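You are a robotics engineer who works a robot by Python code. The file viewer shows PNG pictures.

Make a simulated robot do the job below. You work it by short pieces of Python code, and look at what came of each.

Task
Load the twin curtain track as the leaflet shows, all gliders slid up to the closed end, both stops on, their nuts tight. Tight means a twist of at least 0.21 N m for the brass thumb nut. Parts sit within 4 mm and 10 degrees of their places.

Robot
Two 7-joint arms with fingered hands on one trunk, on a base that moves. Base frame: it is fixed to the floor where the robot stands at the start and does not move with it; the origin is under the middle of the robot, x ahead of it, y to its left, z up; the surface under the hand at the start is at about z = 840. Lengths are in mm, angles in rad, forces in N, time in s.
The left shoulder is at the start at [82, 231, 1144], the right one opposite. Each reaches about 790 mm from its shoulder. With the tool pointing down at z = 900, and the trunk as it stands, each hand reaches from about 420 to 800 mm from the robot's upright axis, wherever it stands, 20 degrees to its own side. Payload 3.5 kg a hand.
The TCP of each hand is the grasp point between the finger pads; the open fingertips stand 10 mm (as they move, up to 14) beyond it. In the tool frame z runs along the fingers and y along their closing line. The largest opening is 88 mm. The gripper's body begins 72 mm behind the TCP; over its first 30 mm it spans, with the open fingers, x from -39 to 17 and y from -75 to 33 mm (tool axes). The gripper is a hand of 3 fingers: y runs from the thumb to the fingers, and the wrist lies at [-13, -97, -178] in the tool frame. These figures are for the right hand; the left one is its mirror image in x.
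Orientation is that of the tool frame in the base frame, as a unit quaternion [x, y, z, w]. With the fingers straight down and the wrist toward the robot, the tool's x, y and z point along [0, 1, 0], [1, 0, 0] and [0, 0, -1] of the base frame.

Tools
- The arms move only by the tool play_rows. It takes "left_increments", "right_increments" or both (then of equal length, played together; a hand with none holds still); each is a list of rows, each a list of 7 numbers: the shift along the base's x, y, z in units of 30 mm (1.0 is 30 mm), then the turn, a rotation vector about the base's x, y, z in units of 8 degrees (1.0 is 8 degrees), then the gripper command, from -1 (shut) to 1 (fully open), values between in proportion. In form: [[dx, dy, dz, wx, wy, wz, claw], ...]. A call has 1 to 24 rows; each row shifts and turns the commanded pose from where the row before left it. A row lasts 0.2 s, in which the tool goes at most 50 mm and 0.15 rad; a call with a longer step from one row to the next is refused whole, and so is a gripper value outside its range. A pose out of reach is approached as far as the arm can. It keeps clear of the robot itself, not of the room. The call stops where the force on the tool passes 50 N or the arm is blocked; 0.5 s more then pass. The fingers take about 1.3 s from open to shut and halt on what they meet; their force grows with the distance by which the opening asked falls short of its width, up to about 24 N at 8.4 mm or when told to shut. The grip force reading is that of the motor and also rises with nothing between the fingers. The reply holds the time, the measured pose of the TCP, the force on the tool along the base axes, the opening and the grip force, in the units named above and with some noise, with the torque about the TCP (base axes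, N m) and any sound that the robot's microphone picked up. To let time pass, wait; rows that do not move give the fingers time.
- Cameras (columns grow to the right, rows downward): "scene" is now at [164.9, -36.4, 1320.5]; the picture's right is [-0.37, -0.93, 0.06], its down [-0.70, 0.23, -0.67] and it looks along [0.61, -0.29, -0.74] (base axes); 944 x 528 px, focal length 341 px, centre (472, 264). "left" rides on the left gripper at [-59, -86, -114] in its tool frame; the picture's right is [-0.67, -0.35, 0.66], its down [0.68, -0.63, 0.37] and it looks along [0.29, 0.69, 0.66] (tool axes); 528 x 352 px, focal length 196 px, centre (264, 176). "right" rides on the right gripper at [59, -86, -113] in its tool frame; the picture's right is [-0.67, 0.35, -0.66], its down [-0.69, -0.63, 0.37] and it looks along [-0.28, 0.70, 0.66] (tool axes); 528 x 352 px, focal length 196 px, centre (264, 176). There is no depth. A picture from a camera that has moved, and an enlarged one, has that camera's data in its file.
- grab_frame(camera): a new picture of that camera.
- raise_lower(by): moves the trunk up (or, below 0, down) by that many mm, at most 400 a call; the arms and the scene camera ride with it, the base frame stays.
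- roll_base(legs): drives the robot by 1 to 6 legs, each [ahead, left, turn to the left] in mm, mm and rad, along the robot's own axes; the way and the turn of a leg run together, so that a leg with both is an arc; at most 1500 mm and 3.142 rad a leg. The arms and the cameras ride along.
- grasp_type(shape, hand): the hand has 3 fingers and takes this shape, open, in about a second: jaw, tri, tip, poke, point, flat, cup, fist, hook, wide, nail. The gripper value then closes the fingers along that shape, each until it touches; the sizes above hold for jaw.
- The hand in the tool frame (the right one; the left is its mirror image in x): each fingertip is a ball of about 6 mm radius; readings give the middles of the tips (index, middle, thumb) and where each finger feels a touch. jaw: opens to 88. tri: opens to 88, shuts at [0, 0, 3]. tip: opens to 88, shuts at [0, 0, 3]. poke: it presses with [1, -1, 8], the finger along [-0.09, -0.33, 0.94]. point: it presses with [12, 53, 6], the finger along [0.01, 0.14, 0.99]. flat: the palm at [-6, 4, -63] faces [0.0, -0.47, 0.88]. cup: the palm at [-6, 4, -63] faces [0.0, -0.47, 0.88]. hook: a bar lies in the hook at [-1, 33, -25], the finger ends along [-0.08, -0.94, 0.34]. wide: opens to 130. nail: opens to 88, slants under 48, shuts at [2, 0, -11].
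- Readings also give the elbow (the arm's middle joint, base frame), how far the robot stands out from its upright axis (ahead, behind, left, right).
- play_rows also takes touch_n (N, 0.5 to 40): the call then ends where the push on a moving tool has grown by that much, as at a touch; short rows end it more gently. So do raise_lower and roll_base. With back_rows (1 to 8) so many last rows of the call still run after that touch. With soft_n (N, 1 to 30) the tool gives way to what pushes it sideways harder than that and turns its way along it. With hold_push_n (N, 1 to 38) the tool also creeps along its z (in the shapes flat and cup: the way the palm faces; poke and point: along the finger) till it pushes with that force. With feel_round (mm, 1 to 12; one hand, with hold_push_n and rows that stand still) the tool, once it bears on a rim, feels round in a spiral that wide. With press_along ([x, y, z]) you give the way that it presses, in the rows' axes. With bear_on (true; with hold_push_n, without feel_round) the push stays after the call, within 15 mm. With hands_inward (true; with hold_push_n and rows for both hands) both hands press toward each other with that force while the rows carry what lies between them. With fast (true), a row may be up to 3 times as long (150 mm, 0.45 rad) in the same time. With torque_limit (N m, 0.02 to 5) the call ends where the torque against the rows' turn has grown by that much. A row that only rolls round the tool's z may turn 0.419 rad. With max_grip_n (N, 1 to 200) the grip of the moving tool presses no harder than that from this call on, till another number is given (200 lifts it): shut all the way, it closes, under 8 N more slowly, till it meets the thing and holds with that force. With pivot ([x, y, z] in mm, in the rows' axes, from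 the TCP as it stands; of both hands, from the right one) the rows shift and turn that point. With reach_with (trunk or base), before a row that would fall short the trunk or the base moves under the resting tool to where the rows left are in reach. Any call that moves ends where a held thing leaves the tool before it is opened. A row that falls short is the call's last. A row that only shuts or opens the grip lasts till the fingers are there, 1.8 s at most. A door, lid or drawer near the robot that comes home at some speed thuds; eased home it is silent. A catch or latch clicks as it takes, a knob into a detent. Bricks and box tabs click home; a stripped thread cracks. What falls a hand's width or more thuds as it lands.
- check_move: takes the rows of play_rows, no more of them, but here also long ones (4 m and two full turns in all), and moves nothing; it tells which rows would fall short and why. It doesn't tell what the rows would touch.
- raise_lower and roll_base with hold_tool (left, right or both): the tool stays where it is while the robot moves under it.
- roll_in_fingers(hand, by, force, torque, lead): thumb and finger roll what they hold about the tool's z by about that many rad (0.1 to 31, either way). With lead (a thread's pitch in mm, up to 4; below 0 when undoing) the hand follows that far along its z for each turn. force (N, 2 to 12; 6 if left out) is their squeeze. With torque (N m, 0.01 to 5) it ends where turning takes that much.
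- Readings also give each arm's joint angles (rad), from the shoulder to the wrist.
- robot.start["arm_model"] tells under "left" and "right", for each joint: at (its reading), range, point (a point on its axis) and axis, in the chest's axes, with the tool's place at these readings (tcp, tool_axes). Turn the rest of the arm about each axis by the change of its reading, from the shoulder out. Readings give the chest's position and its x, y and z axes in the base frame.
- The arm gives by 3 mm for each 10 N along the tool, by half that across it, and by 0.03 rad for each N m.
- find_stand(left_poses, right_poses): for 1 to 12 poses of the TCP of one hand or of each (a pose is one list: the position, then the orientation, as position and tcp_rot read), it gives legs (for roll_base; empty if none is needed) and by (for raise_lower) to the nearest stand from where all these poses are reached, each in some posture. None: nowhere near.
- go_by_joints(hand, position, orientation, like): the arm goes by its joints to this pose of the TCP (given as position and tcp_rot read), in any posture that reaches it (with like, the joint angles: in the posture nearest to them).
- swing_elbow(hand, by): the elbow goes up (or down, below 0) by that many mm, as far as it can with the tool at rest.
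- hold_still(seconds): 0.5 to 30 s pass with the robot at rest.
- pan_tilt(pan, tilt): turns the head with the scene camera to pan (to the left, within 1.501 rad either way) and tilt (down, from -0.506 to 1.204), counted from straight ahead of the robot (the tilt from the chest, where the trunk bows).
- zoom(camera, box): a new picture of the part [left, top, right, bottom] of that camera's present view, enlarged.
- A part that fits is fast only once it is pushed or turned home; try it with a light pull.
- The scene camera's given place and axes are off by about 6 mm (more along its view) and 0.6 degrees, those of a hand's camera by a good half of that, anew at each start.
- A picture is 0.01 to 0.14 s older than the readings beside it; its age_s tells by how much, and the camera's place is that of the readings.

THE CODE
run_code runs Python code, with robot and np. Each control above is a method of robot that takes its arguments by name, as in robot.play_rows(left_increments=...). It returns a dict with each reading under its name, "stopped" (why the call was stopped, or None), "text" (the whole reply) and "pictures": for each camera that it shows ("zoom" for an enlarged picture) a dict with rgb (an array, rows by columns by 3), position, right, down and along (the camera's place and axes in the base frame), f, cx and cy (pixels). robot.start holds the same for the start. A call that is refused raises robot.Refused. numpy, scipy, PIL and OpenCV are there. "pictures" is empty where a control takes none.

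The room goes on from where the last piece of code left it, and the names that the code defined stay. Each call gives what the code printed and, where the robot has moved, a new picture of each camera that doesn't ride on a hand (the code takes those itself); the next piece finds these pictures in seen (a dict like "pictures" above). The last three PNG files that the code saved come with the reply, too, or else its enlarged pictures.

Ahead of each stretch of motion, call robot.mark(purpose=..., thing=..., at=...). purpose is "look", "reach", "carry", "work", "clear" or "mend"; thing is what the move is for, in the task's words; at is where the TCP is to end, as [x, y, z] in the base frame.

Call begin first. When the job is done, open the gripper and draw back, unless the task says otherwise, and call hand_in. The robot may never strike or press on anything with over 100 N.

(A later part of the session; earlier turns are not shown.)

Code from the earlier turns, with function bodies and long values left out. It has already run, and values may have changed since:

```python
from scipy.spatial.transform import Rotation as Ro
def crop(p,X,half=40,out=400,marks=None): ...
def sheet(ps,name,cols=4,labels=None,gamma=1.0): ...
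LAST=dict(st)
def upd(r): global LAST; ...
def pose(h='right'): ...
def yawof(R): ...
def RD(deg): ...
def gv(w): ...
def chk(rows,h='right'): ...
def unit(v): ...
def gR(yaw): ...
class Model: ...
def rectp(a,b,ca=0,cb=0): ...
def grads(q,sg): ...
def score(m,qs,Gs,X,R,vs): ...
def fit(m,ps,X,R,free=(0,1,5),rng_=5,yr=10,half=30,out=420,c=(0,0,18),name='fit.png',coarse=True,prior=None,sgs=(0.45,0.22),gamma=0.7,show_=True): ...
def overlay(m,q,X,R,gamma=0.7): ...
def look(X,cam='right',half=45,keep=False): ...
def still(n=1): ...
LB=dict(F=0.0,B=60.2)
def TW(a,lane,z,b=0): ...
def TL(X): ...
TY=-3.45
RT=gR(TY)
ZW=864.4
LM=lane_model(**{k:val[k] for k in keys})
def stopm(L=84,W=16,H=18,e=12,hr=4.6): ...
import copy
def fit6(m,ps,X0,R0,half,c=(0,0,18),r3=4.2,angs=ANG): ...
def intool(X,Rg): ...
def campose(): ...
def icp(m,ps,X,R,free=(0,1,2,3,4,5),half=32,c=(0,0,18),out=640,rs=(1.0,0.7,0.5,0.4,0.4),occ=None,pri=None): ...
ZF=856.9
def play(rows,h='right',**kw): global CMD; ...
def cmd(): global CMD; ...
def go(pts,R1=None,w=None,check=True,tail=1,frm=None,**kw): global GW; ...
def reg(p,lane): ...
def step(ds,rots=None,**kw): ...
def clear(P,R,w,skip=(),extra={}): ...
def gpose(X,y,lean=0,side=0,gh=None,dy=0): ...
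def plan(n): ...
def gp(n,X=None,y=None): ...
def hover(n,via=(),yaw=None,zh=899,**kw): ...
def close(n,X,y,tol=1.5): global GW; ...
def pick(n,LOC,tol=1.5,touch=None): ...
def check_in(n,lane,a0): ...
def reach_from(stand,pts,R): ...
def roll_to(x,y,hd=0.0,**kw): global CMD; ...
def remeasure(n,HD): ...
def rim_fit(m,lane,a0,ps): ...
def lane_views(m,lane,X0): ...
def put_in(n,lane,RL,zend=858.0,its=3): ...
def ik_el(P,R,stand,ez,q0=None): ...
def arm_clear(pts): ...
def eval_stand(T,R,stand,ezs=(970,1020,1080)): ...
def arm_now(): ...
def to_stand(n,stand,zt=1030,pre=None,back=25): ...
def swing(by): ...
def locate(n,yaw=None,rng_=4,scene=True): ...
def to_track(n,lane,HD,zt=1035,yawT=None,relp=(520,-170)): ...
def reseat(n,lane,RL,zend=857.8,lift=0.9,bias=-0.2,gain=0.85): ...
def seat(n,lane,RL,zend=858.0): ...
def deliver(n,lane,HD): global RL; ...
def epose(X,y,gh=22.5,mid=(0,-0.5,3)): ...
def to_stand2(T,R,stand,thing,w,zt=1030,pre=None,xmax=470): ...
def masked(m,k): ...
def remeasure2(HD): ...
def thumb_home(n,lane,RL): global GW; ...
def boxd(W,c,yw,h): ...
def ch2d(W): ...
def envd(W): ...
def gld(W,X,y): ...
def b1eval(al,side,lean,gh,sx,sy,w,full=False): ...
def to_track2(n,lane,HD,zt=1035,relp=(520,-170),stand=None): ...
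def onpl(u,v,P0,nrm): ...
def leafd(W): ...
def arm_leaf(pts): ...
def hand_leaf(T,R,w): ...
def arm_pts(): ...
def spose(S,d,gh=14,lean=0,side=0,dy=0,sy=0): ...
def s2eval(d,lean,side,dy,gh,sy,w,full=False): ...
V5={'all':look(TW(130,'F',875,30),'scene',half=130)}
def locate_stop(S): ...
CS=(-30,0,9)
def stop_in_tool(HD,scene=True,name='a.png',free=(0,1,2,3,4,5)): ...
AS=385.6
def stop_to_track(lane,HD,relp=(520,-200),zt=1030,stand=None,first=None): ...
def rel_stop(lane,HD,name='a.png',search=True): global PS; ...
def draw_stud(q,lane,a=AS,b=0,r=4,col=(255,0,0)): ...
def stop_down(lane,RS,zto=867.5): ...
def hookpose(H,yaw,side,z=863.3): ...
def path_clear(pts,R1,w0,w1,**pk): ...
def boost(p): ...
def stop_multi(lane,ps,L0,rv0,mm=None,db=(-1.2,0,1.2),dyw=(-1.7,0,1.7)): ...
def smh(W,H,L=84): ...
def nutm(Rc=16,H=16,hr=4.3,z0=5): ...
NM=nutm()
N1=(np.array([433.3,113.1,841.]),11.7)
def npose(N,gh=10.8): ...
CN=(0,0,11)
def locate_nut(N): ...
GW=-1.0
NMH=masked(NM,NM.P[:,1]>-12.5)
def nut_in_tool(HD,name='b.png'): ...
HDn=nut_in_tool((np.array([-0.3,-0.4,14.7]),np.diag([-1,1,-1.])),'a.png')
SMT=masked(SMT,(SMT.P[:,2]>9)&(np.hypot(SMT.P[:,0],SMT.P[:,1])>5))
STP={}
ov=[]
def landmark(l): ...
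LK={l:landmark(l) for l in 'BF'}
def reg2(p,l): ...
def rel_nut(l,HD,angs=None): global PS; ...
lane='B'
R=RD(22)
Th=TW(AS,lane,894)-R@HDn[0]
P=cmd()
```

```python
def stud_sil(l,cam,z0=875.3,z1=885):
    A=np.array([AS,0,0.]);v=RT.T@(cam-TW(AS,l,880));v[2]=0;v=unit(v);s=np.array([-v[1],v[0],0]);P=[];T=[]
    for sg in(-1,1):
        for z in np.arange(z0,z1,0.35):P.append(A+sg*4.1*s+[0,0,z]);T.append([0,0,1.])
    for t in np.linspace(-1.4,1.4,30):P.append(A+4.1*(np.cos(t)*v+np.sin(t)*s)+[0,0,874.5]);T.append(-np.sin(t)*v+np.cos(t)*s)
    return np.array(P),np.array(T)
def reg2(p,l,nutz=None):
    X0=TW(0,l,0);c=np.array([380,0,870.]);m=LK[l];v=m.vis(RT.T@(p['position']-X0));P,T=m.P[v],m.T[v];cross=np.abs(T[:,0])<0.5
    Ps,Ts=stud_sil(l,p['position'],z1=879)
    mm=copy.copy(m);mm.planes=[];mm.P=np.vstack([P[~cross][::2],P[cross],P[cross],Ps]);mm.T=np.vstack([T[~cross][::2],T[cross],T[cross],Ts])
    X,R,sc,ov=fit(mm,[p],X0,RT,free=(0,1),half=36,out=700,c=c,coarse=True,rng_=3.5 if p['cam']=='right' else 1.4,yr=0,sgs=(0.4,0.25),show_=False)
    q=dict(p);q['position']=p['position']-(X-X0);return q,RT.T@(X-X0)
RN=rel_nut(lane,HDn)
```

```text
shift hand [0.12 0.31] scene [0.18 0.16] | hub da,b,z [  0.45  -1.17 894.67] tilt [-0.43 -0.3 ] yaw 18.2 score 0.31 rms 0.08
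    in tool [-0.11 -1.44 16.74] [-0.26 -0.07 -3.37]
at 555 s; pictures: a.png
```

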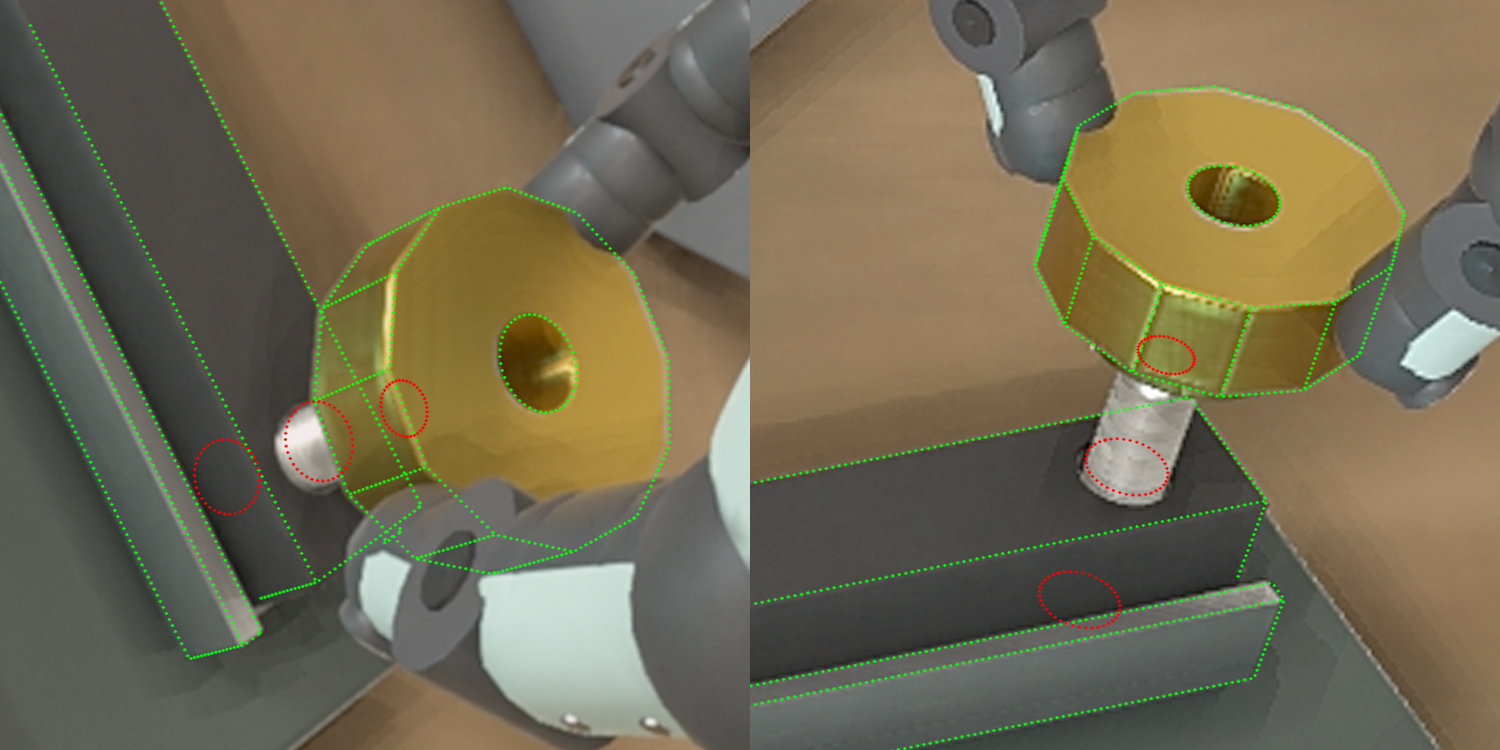

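```python
Xt,Rt,L,rv=RN
r=step([[-L[0],-L[1]*0.9,-1.5],[0,0,-2],[0,0,-1.5]]+[[0,0,-1.2]]*10,touch_n=2.5)
RN=rel_nut(lane,(Xt,Rt));print(r['text'][:400])
```

```text
t 556.5 stop: stopped in row 7 (right hand): the force on the tool changed by as much as was asked; the  | P [ 384.7 -867.5  903.3] yaw 21.6 tilt [-0.4 -0.2] F [-1.3, -0.9, -1.1] w 27.9 g 8.4
   > right_touch: [[-0.5, 14.6, 3.6], -, [1.4, -16.4, 1.9]]
shift hand [0.94 1.18] scene [0.21 0.14] | hub da,b,z [  0.24   0.91 887.71] tilt [ 0.58 -3.37] yaw 13.5 score 0.30 rms 0.10
    in tool [-1.25 -0.78 15.59] [-0.26 -3.32 -8.07]
time_s: 556.5
left_position: [173.8, -66.8, 1118.8]
left_tcp_rot: [0.708, 0.707, 0.0, 0.002]
left_ft_force: [0.4, 1.1, 0.1]
left_wrist_torque: [-0.01, -0.01, -0.03]
left_width: 87.7
left_grasp_force: 0.2
left_shape: jaw
left_fingertips: [[-5.3, 48.8, 1.9], [8.6, 49.9, 3.1], [-0.5, -50.3, 2.0]]
left_joint angles: [1.824, 2.379, -1.216, 2.334, 2.274, -1.428, 0.852]
left_elbow: [-186.2, 38.7, 1220.4]
at 556 s; pictures: scene, a.png
```

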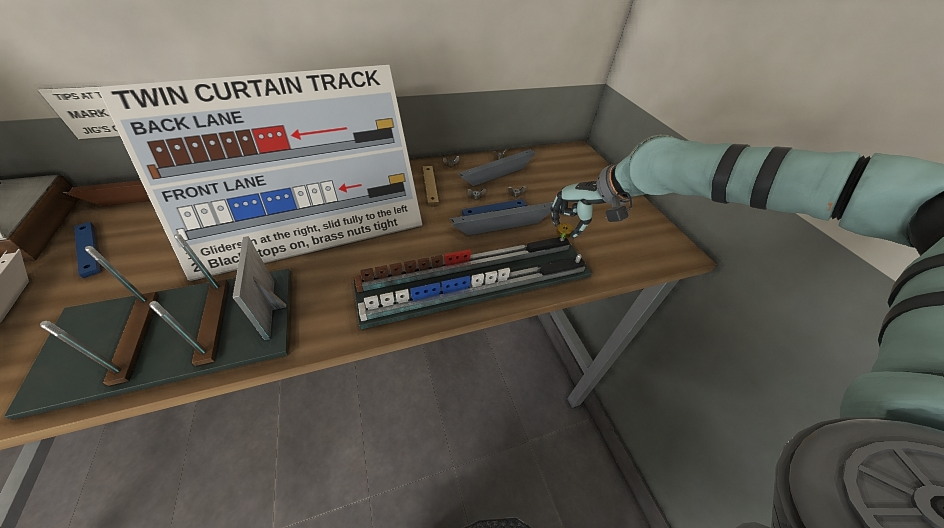

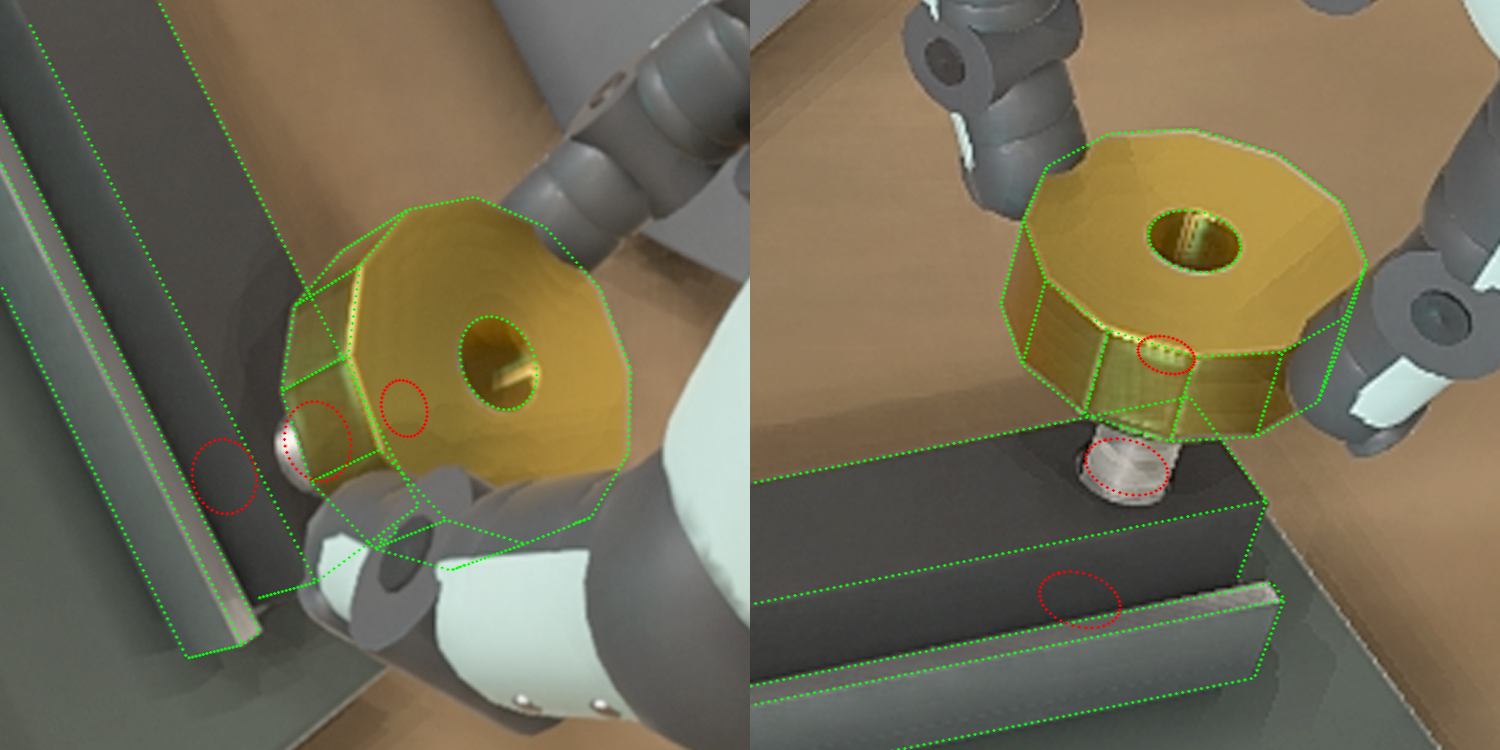

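```python
robot.mark(purpose='work',thing='start the brass thumb nut on the back stud',at=(cmd()-[0,0,1]).tolist())
def wrist_rows(deg,n,shift=(0,0,0)):
    w=np.minimum(1,np.minimum(np.arange(n)+.5,n-np.arange(n)-.5)/1.5);w/=w.sum()
    return [[*(RT@np.array(shift,float)/30*(i==0)),0,0,deg*w[i]/8,GW] for i in range(n)]
rows=[[*(RT@[0,-0.5,0]/30),0,0,0,GW]]+still(1)+wrist_rows(-65,9)
print(chk(rows))
r=play(rows+still(2),hold_push_n=3,torque_limit=0.15)
print([l for l in r['text'].split('\n') if not l.startswith('left')])
RN=rel_nut(lane,RN[:2])
```

```text
every row is in reach
right fingertips at the last pose, as now bent (base frame): [[398.0, -880.0, 900.0], [378.0, -872.0, 953.0], [370.0, -854.0, 901.0]]
t 559.3 stop: - | P [ 383.2 -867.8  891.6] yaw -43.0 tilt [-0.1 -0.2] F [0.4, -1.6, 2.5] w 27.5 g 8.0
   > right_mean force: [0.16, -1.78, 2.59]
   > right_touch: [[-1.5, 16.3, 3.3], -, [0.3, -15.4, 2.1]]
['time_s: 559.3', 'right_position: [383.2, -867.8, 891.6]', 'right_tcp_rot: [0.917, 0.399, -0.001, 0.001]', 'right_ft_force: [0.4, -1.6, 2.5]', 'right_mean force: [0.16, -1.78, 2.59]', 'right_wrist_torque: [-0.02, -0.01, 0.01]', 'right_width: 27.5', 'right_grasp_force: 8.0', 'right_shape: tip', 'right_fingertips: [[0.6, 18.8, 2.9], [-7.7, -2.6, -50.2], [-2.0, -20.1, 2.7]]', 'right_touch: [[-1.5, 16.3, 3.3], -, [0.3, -15.4, 2.1]]', 'right_joint angles: [1.401, 1.461, -1.442, 1.843, 1.36, -1.457, 2.086]', 'right_elbow: [72.9, -960.7, 1164.2]', "right joints allow a turn about the tool's z of: [0.873, -0.873]", 'trunk travel left (down, up): [-201.0, 253.0]', 'robot x, y, heading: [-163.3, -464.0, -0.003]', 'stands out: [581.0, 243.0, 577.0, 568.0]', 'chest position: [-137.7, -464.7, 1123.1]', 'chest axes: [[0.9852, -0.0001, -0.1712], [0.0001, 1.0, 0.0], [0.1712, 0.0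, 0.9852]]', 'head pan, tilt: [-0.386, 0.67]']
shift hand [-1.4   0.43] scene [-0.13  0.26] | hub da,b,z [  0.17  -0.72 876.29] tilt [-3.15  0.15] yaw -46.8 score 0.21 rms 0.11
    in tool [-1.04  0.32 15.32] [-2.52 -1.83 -3.82]
at 559 s; pictures: scene, a.png
```

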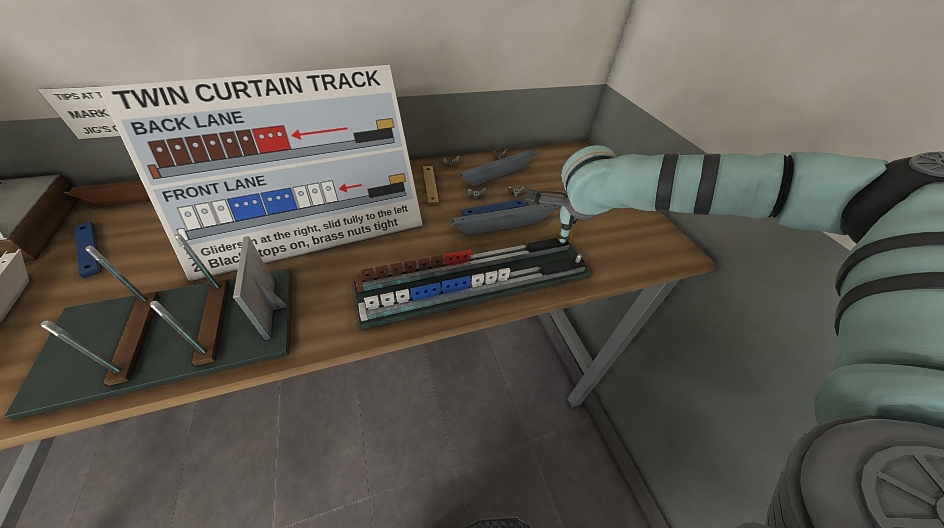

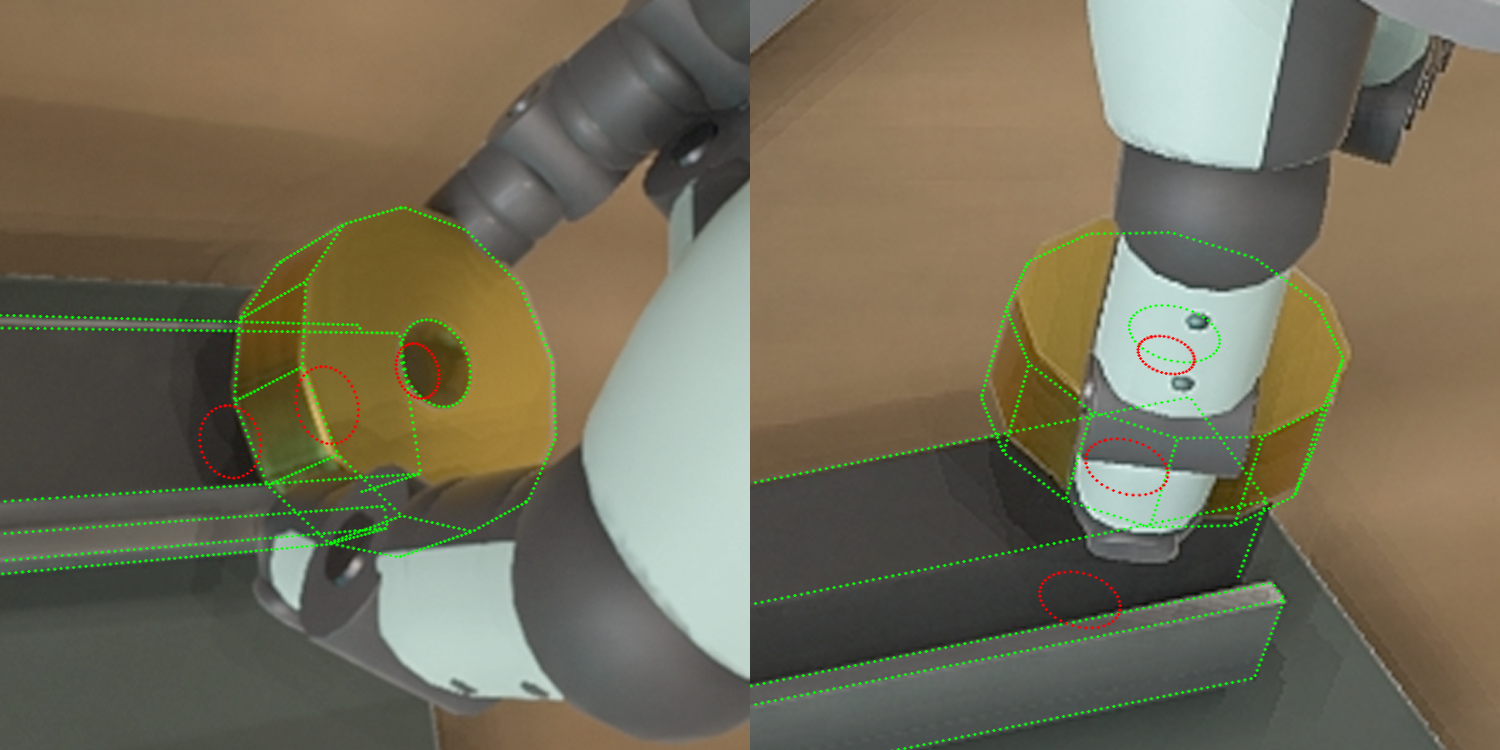

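```python
robot.mark(purpose='work',thing='screw the brass thumb nut down on the back stop',at=(pose()[0]-[0,0,3]).tolist())
def rtext(r): print('\n'.join(l for l in r['text'].split('\n') if not l.startswith(('left','trunk','robot x','stands','chest','head'))))
def nut_z(l,name='a.png',yaw0=None):
    """height and turn of a nut that is on its stud, from the scene and hand cameras"""
    out=[];ov=[]
    for cam in ('scene','right'):
        p=look(TW(378,l,884),cam,half=45);q,d=reg2(p,l);qq=crop(q,TW(AS,l,886),28,560);G_=[grads(qq,3.0)];res=[]
        for z in np.arange(873,880.1,0.3):
            for y in np.arange(-15,15,2.):
                X=TW(AS,l,z);R=gR(y);res.append((score(NM,[qq],G_,X,R,[NM.vis(R.T@(qq['position']-X))]),z,y))
        sc,z,y=max(res);X,R,rms,o=icp(NM,[q],TW(AS,l,z),gR(y),free=(2,5),half=26,c=CN,rs=(0.5,0.4));out.append((round(X[2],2),round(yawof(R),1),round(sc,2)))
        ov.append(overlay(LK[l],overlay(NM,crop(q,TW(AS-4,l,884),34,650),X,R,gamma=0.8),TW(0,l,0),RT,gamma=1))
    sheet(ov,name,2);print('nut z, yaw, score (scene, hand)',out);return out
z0=nut_z('B','b.png')
r=upd(robot.roll_in_fingers(hand='right',by=6.3,force=6,torque=0.3,lead=1.25));CMD=None;rtext(r)
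z1=nut_z('B')
```

```text
nut z, yaw, score (scene, hand) [(np.float64(877.77), np.float64(13.5), np.float64(0.16)), (np.float64(872.82), np.float64(7.6), np.float64(0.18))]
time_s: 579.8
right_position: [384.4, -866.8, 889.6]
right_tcp_rot: [0.917, 0.399, -0.002, -0.001]
right_ft_force: [0.0, -0.6, 0.7]
right_wrist_torque: [-0.01, 0.03, -0.01]
right_width: 31.5
right_grasp_force: 0.1
right_shape: tip
right_fingertips: [[4.7, 21.9, 3.9], [-7.0, -2.2, -43.6], [-5.6, -22.7, 2.3]]
right_joint angles: [1.398, 1.459, -1.443, 1.843, 1.356, -1.456, 2.087]
right_elbow: [75.9, -959.7, 1158.9]
fingers rolled: 6.248
strokes: 10
nut z, yaw, score (scene, hand) [(np.float64(876.09), np.float64(-8.9), np.float64(0.15)), (np.float64(875.53), np.float64(-6.2), np.float64(0.22))]
at 580 s; pictures: scene, b.png, a.png
```

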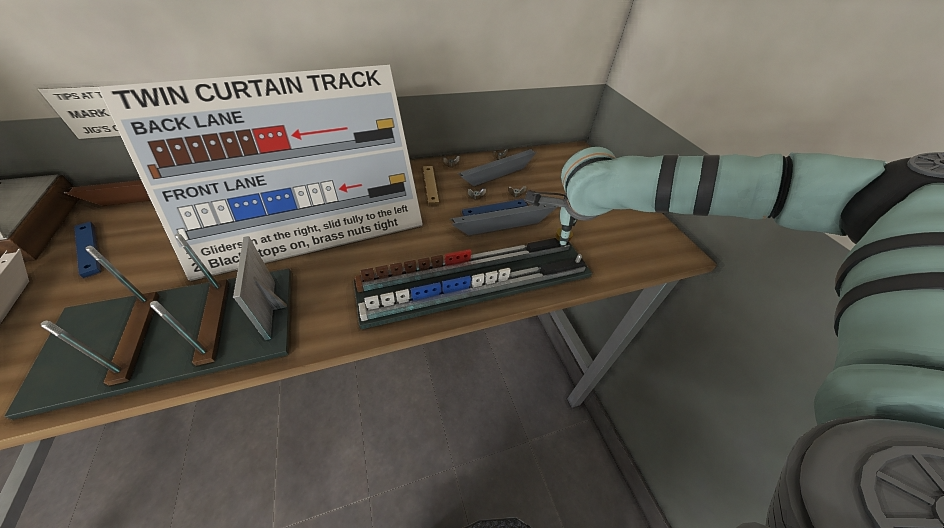

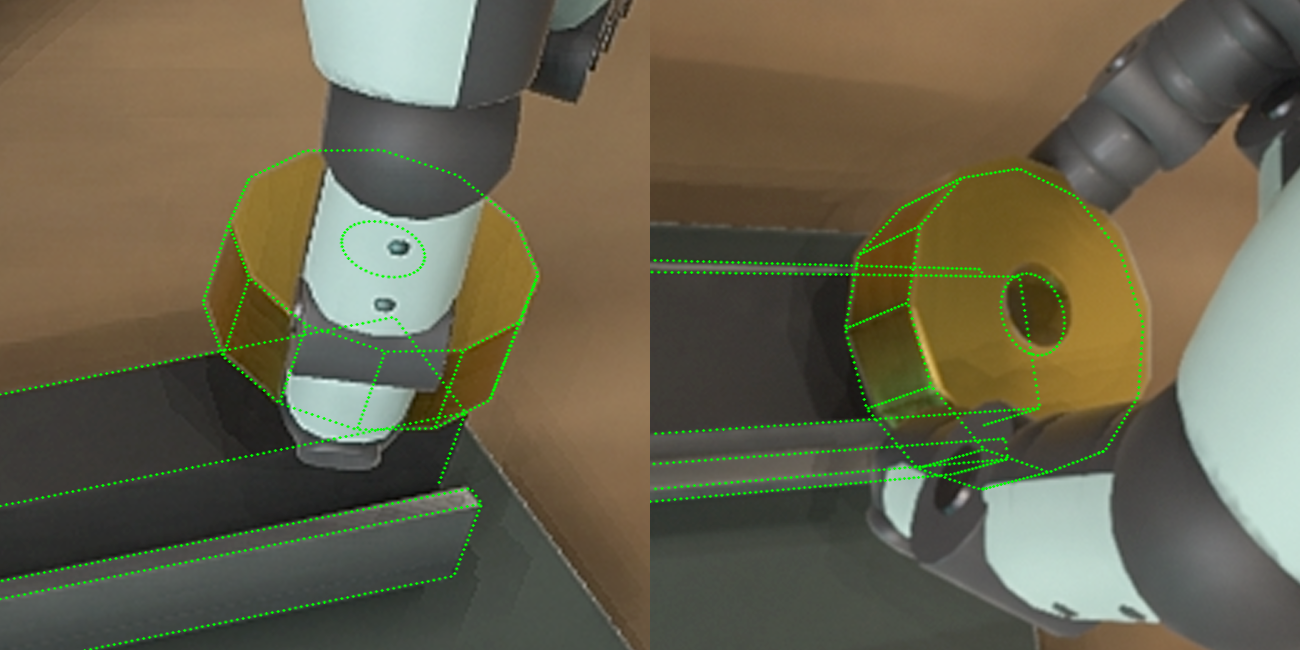

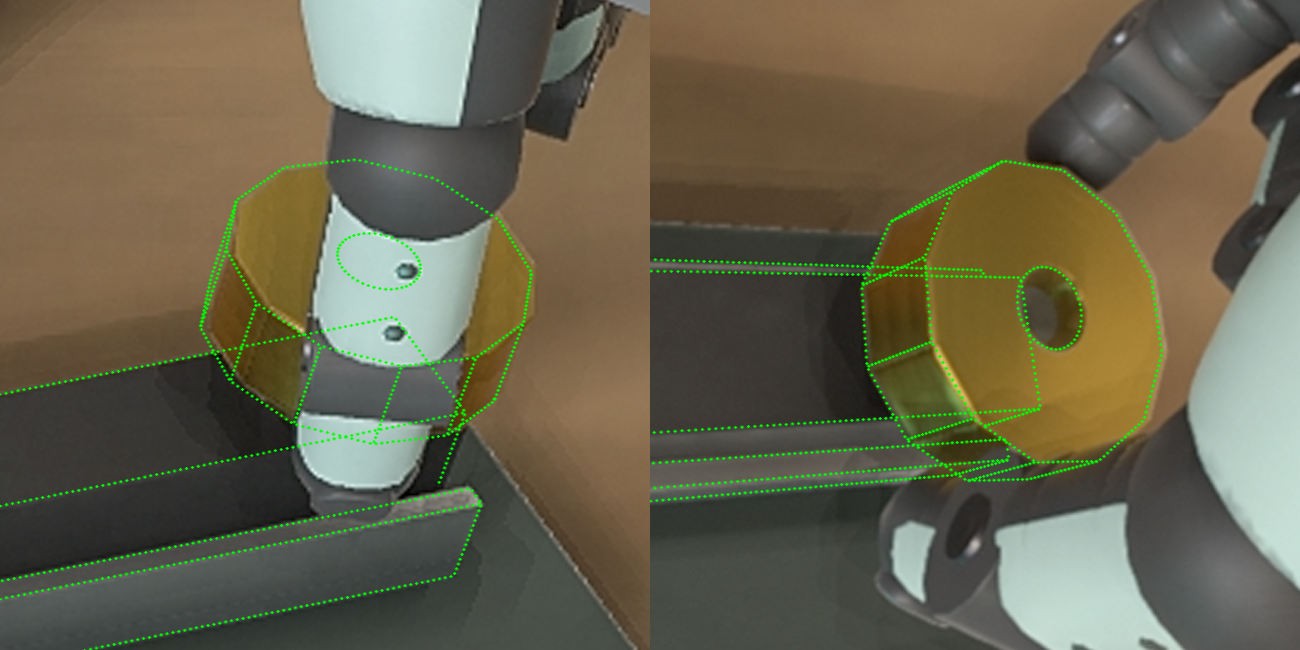

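```python
r=upd(robot.roll_in_fingers(hand='right',by=9.0,force=6,torque=0.3,lead=1.5));CMD=None;rtext(r);print(r['stopped'])
z2=nut_z('B')
```

```text
time_s: 611.9
right_position: [382.8, -867.3, 887.1]
right_tcp_rot: [0.917, 0.399, -0.002, -0.001]
right_ft_force: [0.9, -0.7, -0.1]
right_mean force: [-0.43, 0.05, -0.17]
right_wrist_torque: [0.0, 0.02, 0.02]
right_width: 27.1
right_grasp_force: 0.0
right_shape: tip
right_fingertips: [[8.3, 22.8, 3.8], [-6.9, -2.7, -40.5], [-8.5, -21.0, 2.9]]
right_joint angles: [1.393, 1.457, -1.443, 1.841, 1.351, -1.45, 2.089]
right_elbow: [75.9, -959.7, 1158.9]
fingers rolled: 9.006
strokes: 15
None
nut z, yaw, score (scene, hand) [(np.float64(874.42), np.float64(-10.6), np.float64(0.16)), (np.float64(874.93), np.float64(-12.7), np.float64(0.22))]
at 612 s; pictures: scene, a.png
```

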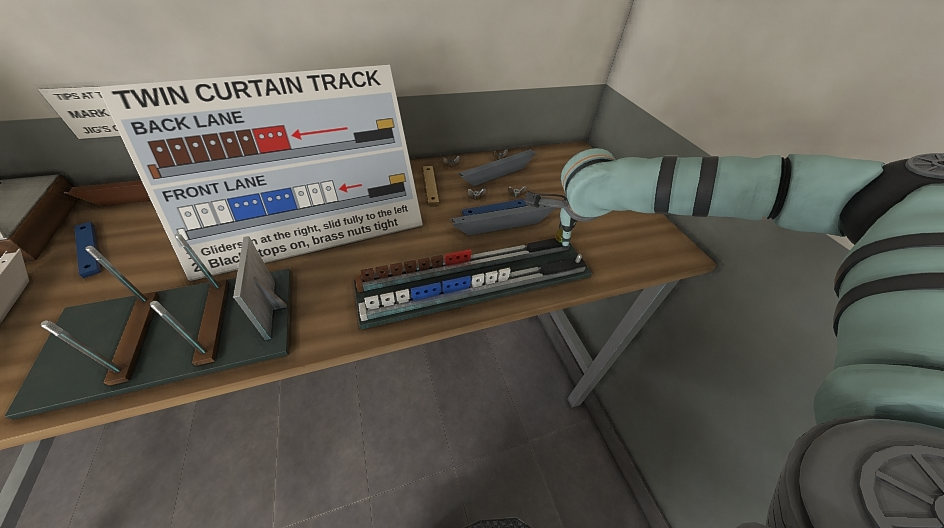

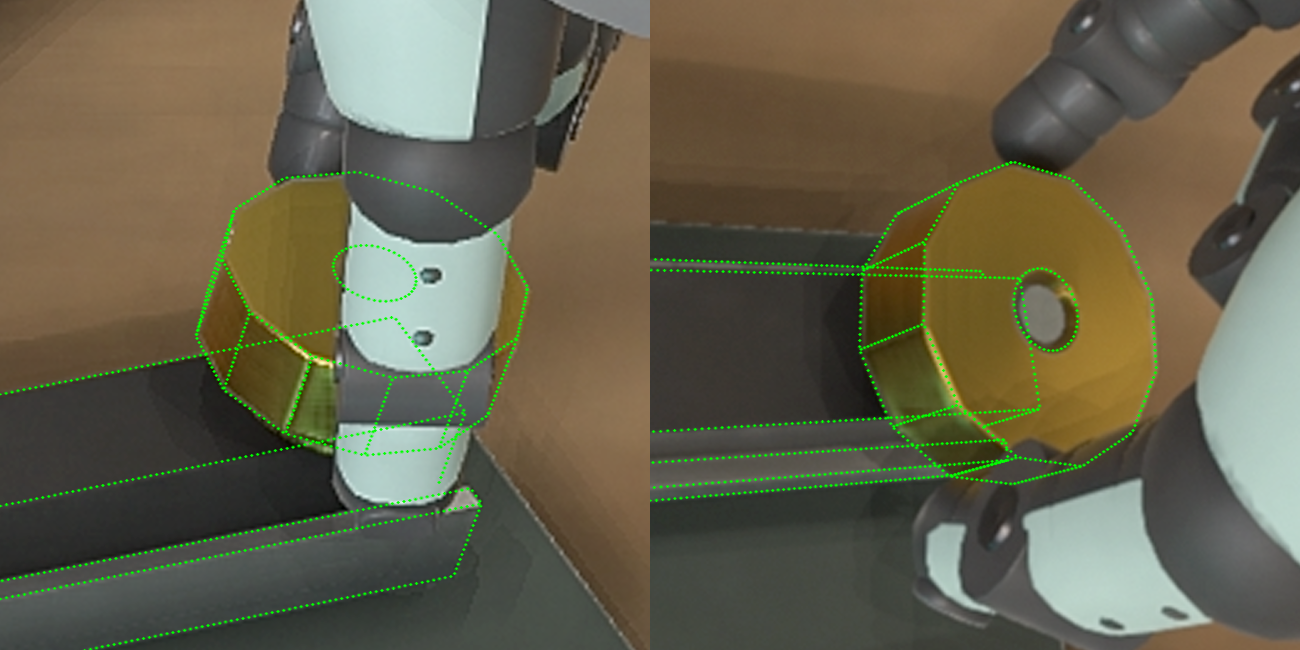

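```python
r=upd(robot.roll_in_fingers(hand='right',by=3.2,force=9,torque=0.3,lead=1.25));CMD=None;rtext(r);print(r['stopped'])
z3=nut_z('B')
```

```text
time_s: 630.9
right_position: [382.9, -867.1, 886.6]
right_tcp_rot: [0.917, 0.399, -0.002, -0.001]
right_ft_force: [0.4, 0.3, -0.4]
right_mean force: [-0.09, -0.3, 0.11]
right_wrist_torque: [0.01, 0.02, 0.01]
right_width: 27.3
right_grasp_force: 0.1
right_shape: tip
right_fingertips: [[9.2, 20.1, 4.0], [-7.3, -3.0, -41.7], [-8.5, -21.0, 2.9]]
right_joint angles: [1.393, 1.456, -1.443, 1.841, 1.349, -1.45, 2.089]
right_elbow: [75.0, -959.3, 1159.6]
fingers rolled: 3.229
strokes: 8
None
nut z, yaw, score (scene, hand) [(np.float64(874.47), np.float64(10.4), np.float64(0.15)), (np.float64(874.26), np.float64(5.9), np.float64(0.22))]
at 631 s; pictures: scene, a.png
```

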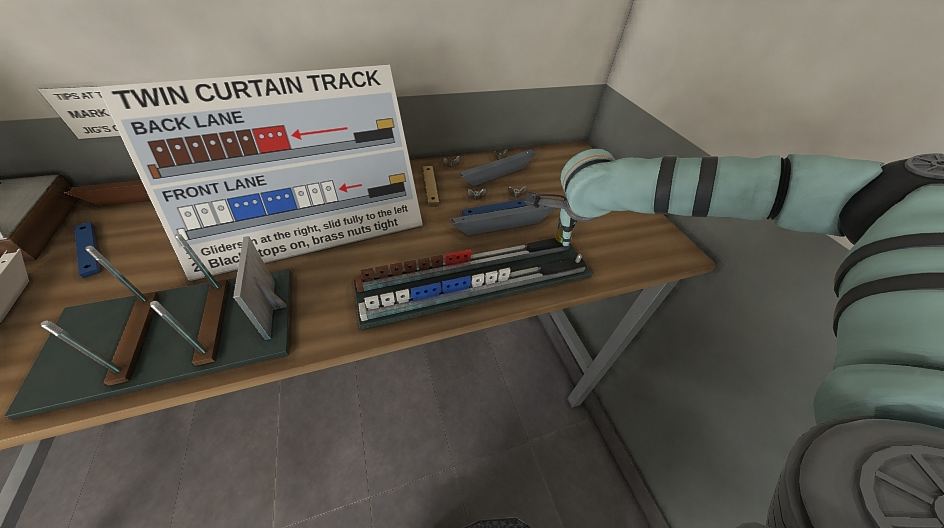

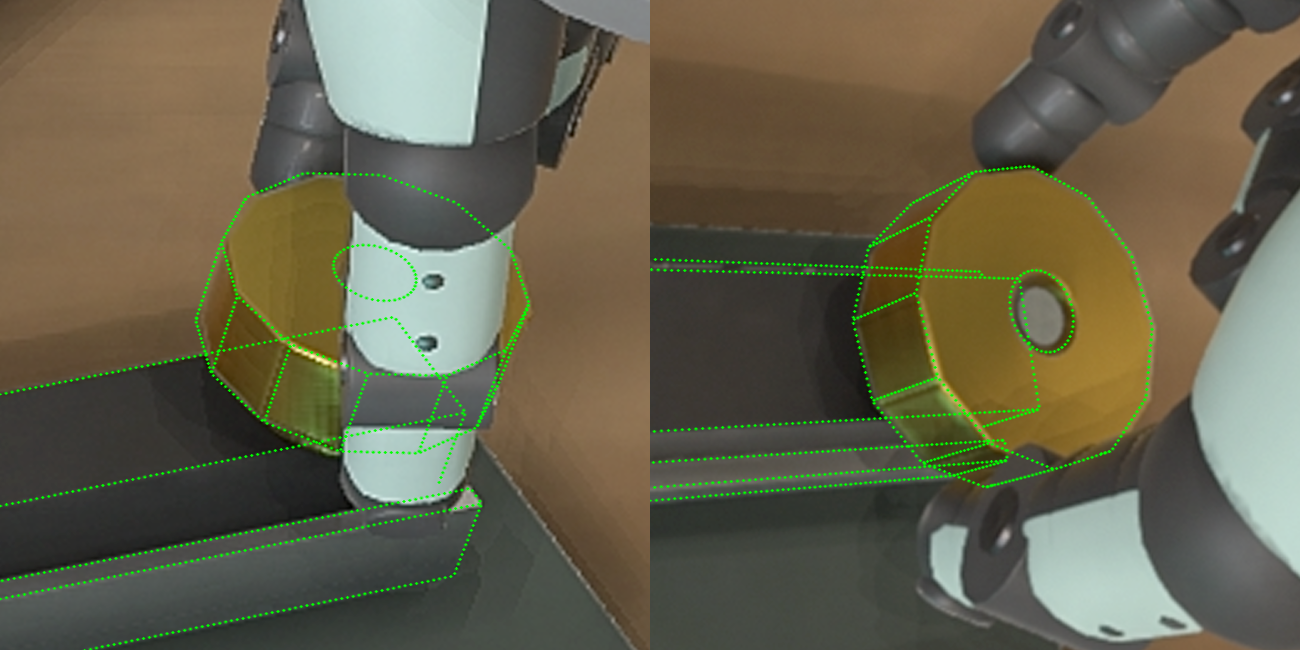

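```python
def on_stud(l,yaw,z=887.8,mid=(0.1,-0.5,0)):
    R=RD(yaw);return TW(AS,l,z)-R@np.array(mid,float),R
T,R=on_stud('B',38);robot.mark(purpose='work',thing='tighten the brass thumb nut on the back stop',at=T.tolist())
GW=gv(41);play(still(1));print(LAST['right_fingertips'])
go([T],R,w=41,tail=0);print(LAST['right_fingertips'])
z4=nut_z('B')
K,Rk,_=campose();q,d=reg2(look(TW(378,'B',884),'right',half=45),'B');print('stud in tool',Rk.T@(TW(AS,'B',885)+RT@d-K))
```

```text
t 631.8 stop: - | P [ 382.9 -867.   886.6] yaw -43.0 tilt [-0.3  0. ] F [0.4, 0.1, 0.3] w 38.1 g 0.1
   > right_mean force: [-0.28, -0.12, -0.18]
[[-0.1, 26.0, 3.6], [-7.3, -3.5, -40.0], [-0.6, -27.7, 3.1]]
t 635.0 stop: - | P [ 383.  -867.4  887.3] yaw 37.9 tilt [0.1 0.2] F [-0.1, -0.3, -0.4] w 38.1 g 0.0
   err [-0.89  1.06 -0.5 ] rows 14 elbow [38.9, -978.8, 1153.0]
[[-0.1, 26.0, 3.6], [-7.3, -3.5, -40.0], [-0.6, -27.7, 3.1]]
nut z, yaw, score (scene, hand) [(np.float64(873.85), np.float64(5.9), np.float64(0.26)), (np.float64(873.32), np.float64(7.4), np.float64(0.25))]
stud in tool [-0.78  0.8   2.65]
at 635 s; pictures: scene, a.png
```

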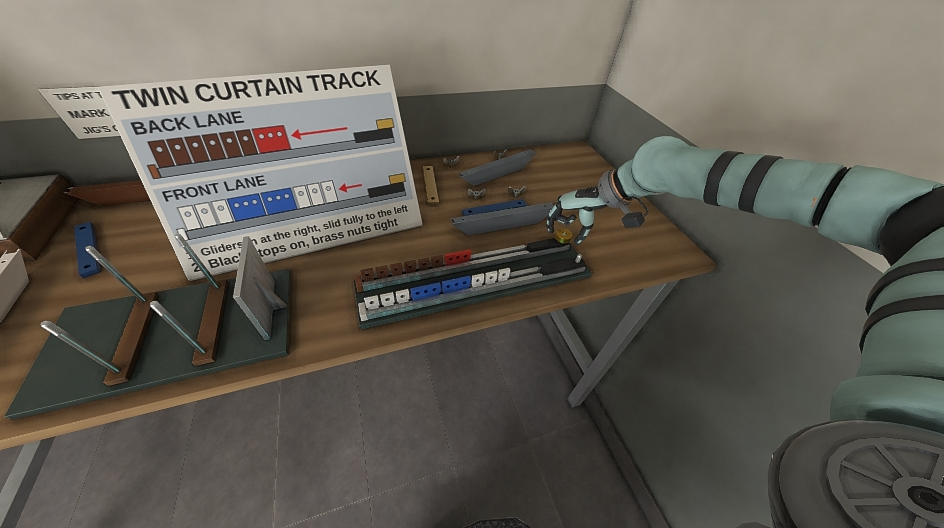

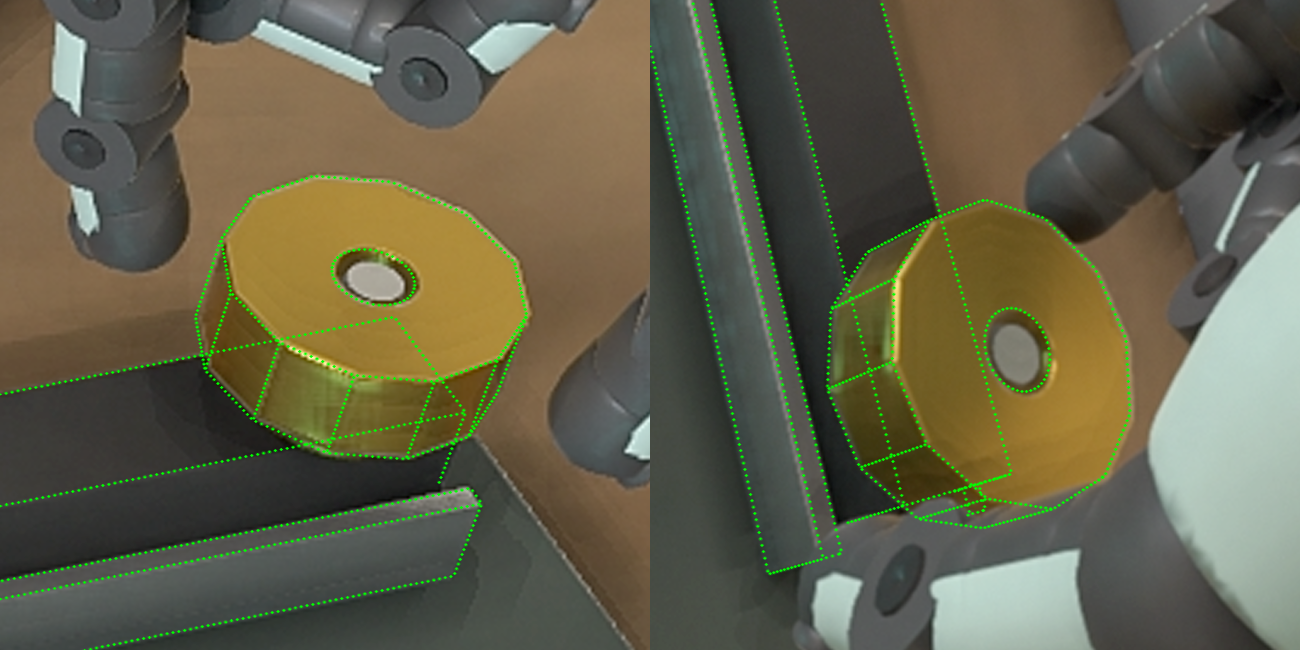

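```python
R=pose()[1];GW=-1.0
play([[*(R@[-0.7,0.9,0]/30),0,0,0,gv(38)],[0,0,0,0,0,0,GW]],max_grip_n=16);print(LAST['right_wrist_torque'],LAST['right_fingertips'])
r=play([[0,0,0,0,0,-5/8,GW]]*7+still(1),torque_limit=0.3);rtext(r)
z5=nut_z('B')
```

```text
t 636.4 stop: - | P [ 384.2 -868.6  887. ] yaw 37.7 tilt [0.2 0.1] F [2.1, -1.1, -0.3] w 22.9 g 15.1
   > right_touch: [[2.4, 14.8, 3.6], -, [0.7, -15.7, 3.0]]
[-0.02, -0.05, -0.07] [[1.1, 16.9, 4.2], [-7.5, -2.9, -44.3], [0.8, -19.3, 2.7]]
t 638.6 stop: stopped in row 7 (right hand): the torque grew by the amount asked; the commanded pose is  | P [ 385.2 -867.7  887.6] yaw 6.6 tilt [0.2 0.3] F [0.6, -0.1, -0.2] w 21.8 g 16.3
   > right_touch: [[0.9, 14.0, 2.6], -, [-3.3, -15.9, 2.2]]
time_s: 638.6
right_position: [385.2, -867.7, 887.6]
right_tcp_rot: [0.665, 0.747, 0.003, 0.0]
right_ft_force: [0.6, -0.1, -0.2]
right_wrist_torque: [0.01, -0.03, 0.33]
right_width: 21.8
right_grasp_force: 16.3
right_shape: tip
right_fingertips: [[2.3, 15.9, 3.2], [-6.6, -1.7, -49.3], [-4.2, -18.3, 1.5]]
right_touch: [[0.9, 14.0, 2.6], -, [-3.3, -15.9, 2.2]]
right_joint angles: [1.306, 1.609, -1.429, 1.768, 1.511, -0.682, 0.728]
right_elbow: [31.2, -977.5, 1171.7]
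right joints allow a turn about the tool's z of: [1.745, 0.0]
stopped in row 7 (right hand): the torque grew by the amount asked; the commanded pose is now the measured one
nut z, yaw, score (scene, hand) [(np.float64(873.7), np.float64(2.4), np.float64(0.21)), (np.float64(873.44), np.float64(3.5), np.float64(0.17))]
at 639 s; pictures: scene, a.png
```

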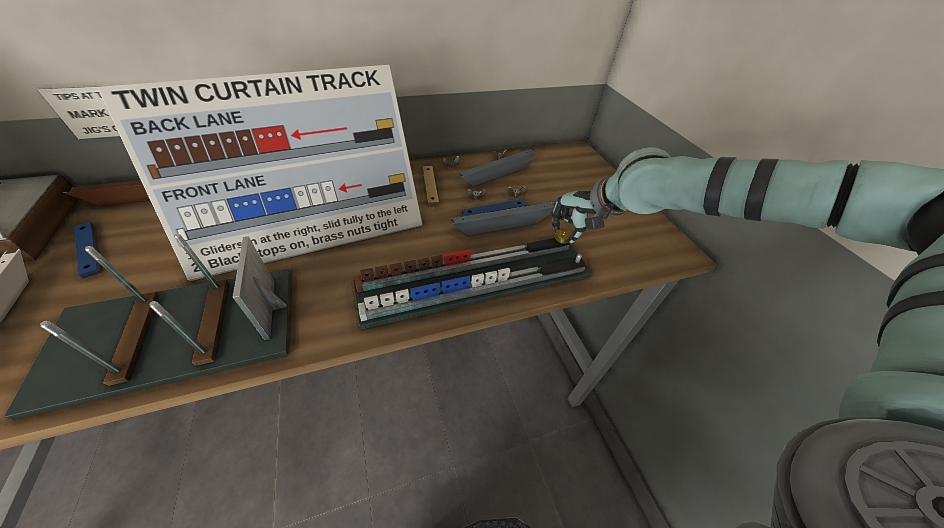

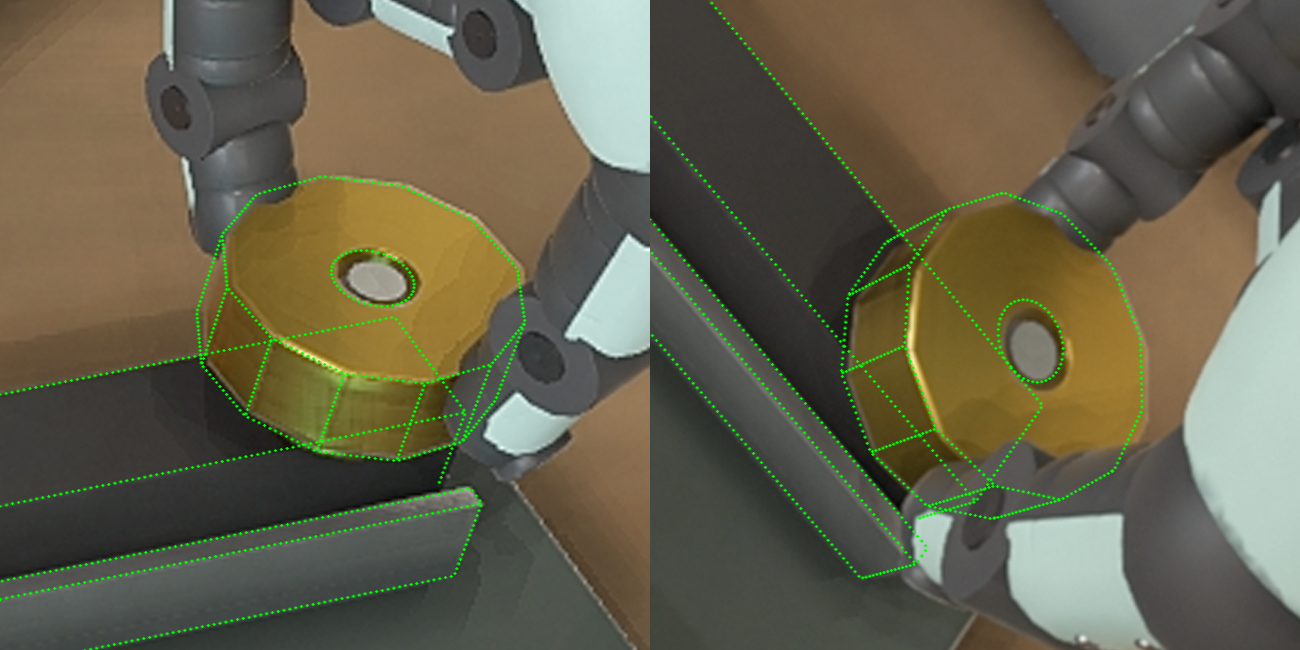

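```python
robot.mark(purpose='clear',thing='brass thumb nut',at=(cmd()+[0,0,50]).tolist())
GW=gv(42);play(still(1));z6=nut_z('B','b.png')
T,R=npose(N1);print(T,clear(T,R,42,skip=('table',)))
for st in [(-110,220,0),(-110,150,0),(-80,180,0)]:print(st,eval_stand(T,R,st,ezs=(1060,1120)))
to_stand2(T,R,(-110,190,0),'second brass thumb nut',w=42,pre=[cmd()+[0,0,65]],xmax=430)
print(arm_now());X,y,o=locate_nut(N1);sheet(o,'a.png',1)
```

```text
t 639.9 stop: - | P [ 385.1 -867.3  887.9] yaw 6.2 tilt [0.2 0.2] F [0.2, -0.1, -0.6] w 41.0 g 0.1
   > right_mean force: [0.03, -0.45, -0.17]
nut z, yaw, score (scene, hand) [(np.float64(873.77), np.float64(3.1), np.float64(0.24)), (np.float64(873.49), np.float64(8.7), np.float64(0.18))]
[433.81 113.1  854.8 ] (15.1, 'ch2', 13)
(-110, 220, 0) ez1060: e0 m0.63 q4 1.9 (86, 'stud2') | ez1120: e0 m0.62 q4 1.9 (97, 'ch1')
(-110, 150, 0) ez1060: e0 m0.73 q4 1.8 (67, 'stud2') | ez1120: e0 m0.73 q4 1.8 (96, 'stud2')
(-80, 180, 0) ez1060: e0 m0.56 q4 2.0 (59, 'stud2') | ez1120: e0 m0.55 q4 2.0 (89, 'stud2')
t 643.6 stop: - | P [ 380.9 -541.9 1030.1] yaw 11.1 tilt [0.1 0.2] F [-0.4, -0.5, -0.6] w 40.7 g 0.0
   err [0.62 0.63 0.1 ] rows 13 elbow [175.2, -841.1, 1218.0]
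t 647.6 stop: - | P [ 436.3  100.  1030.4] yaw 10.7 tilt [0.2 0.1] F [0.7, -0.4, 0.0] w 40.7 g 0.0
   base [-104.5, 183.5, -0.01] elbow [230.9, -196.2, 1213.6] out [585.0, 239.0, 579.0, 437.0]
(207, 'stud2')
nut [432.4  113.69 841.  ] 12.1 0.53 from cmd [433.57 113.23 840.67] in tool [ 12.72  -0.27 178.73]
at 648 s; pictures: scene, b.png, a.png
```

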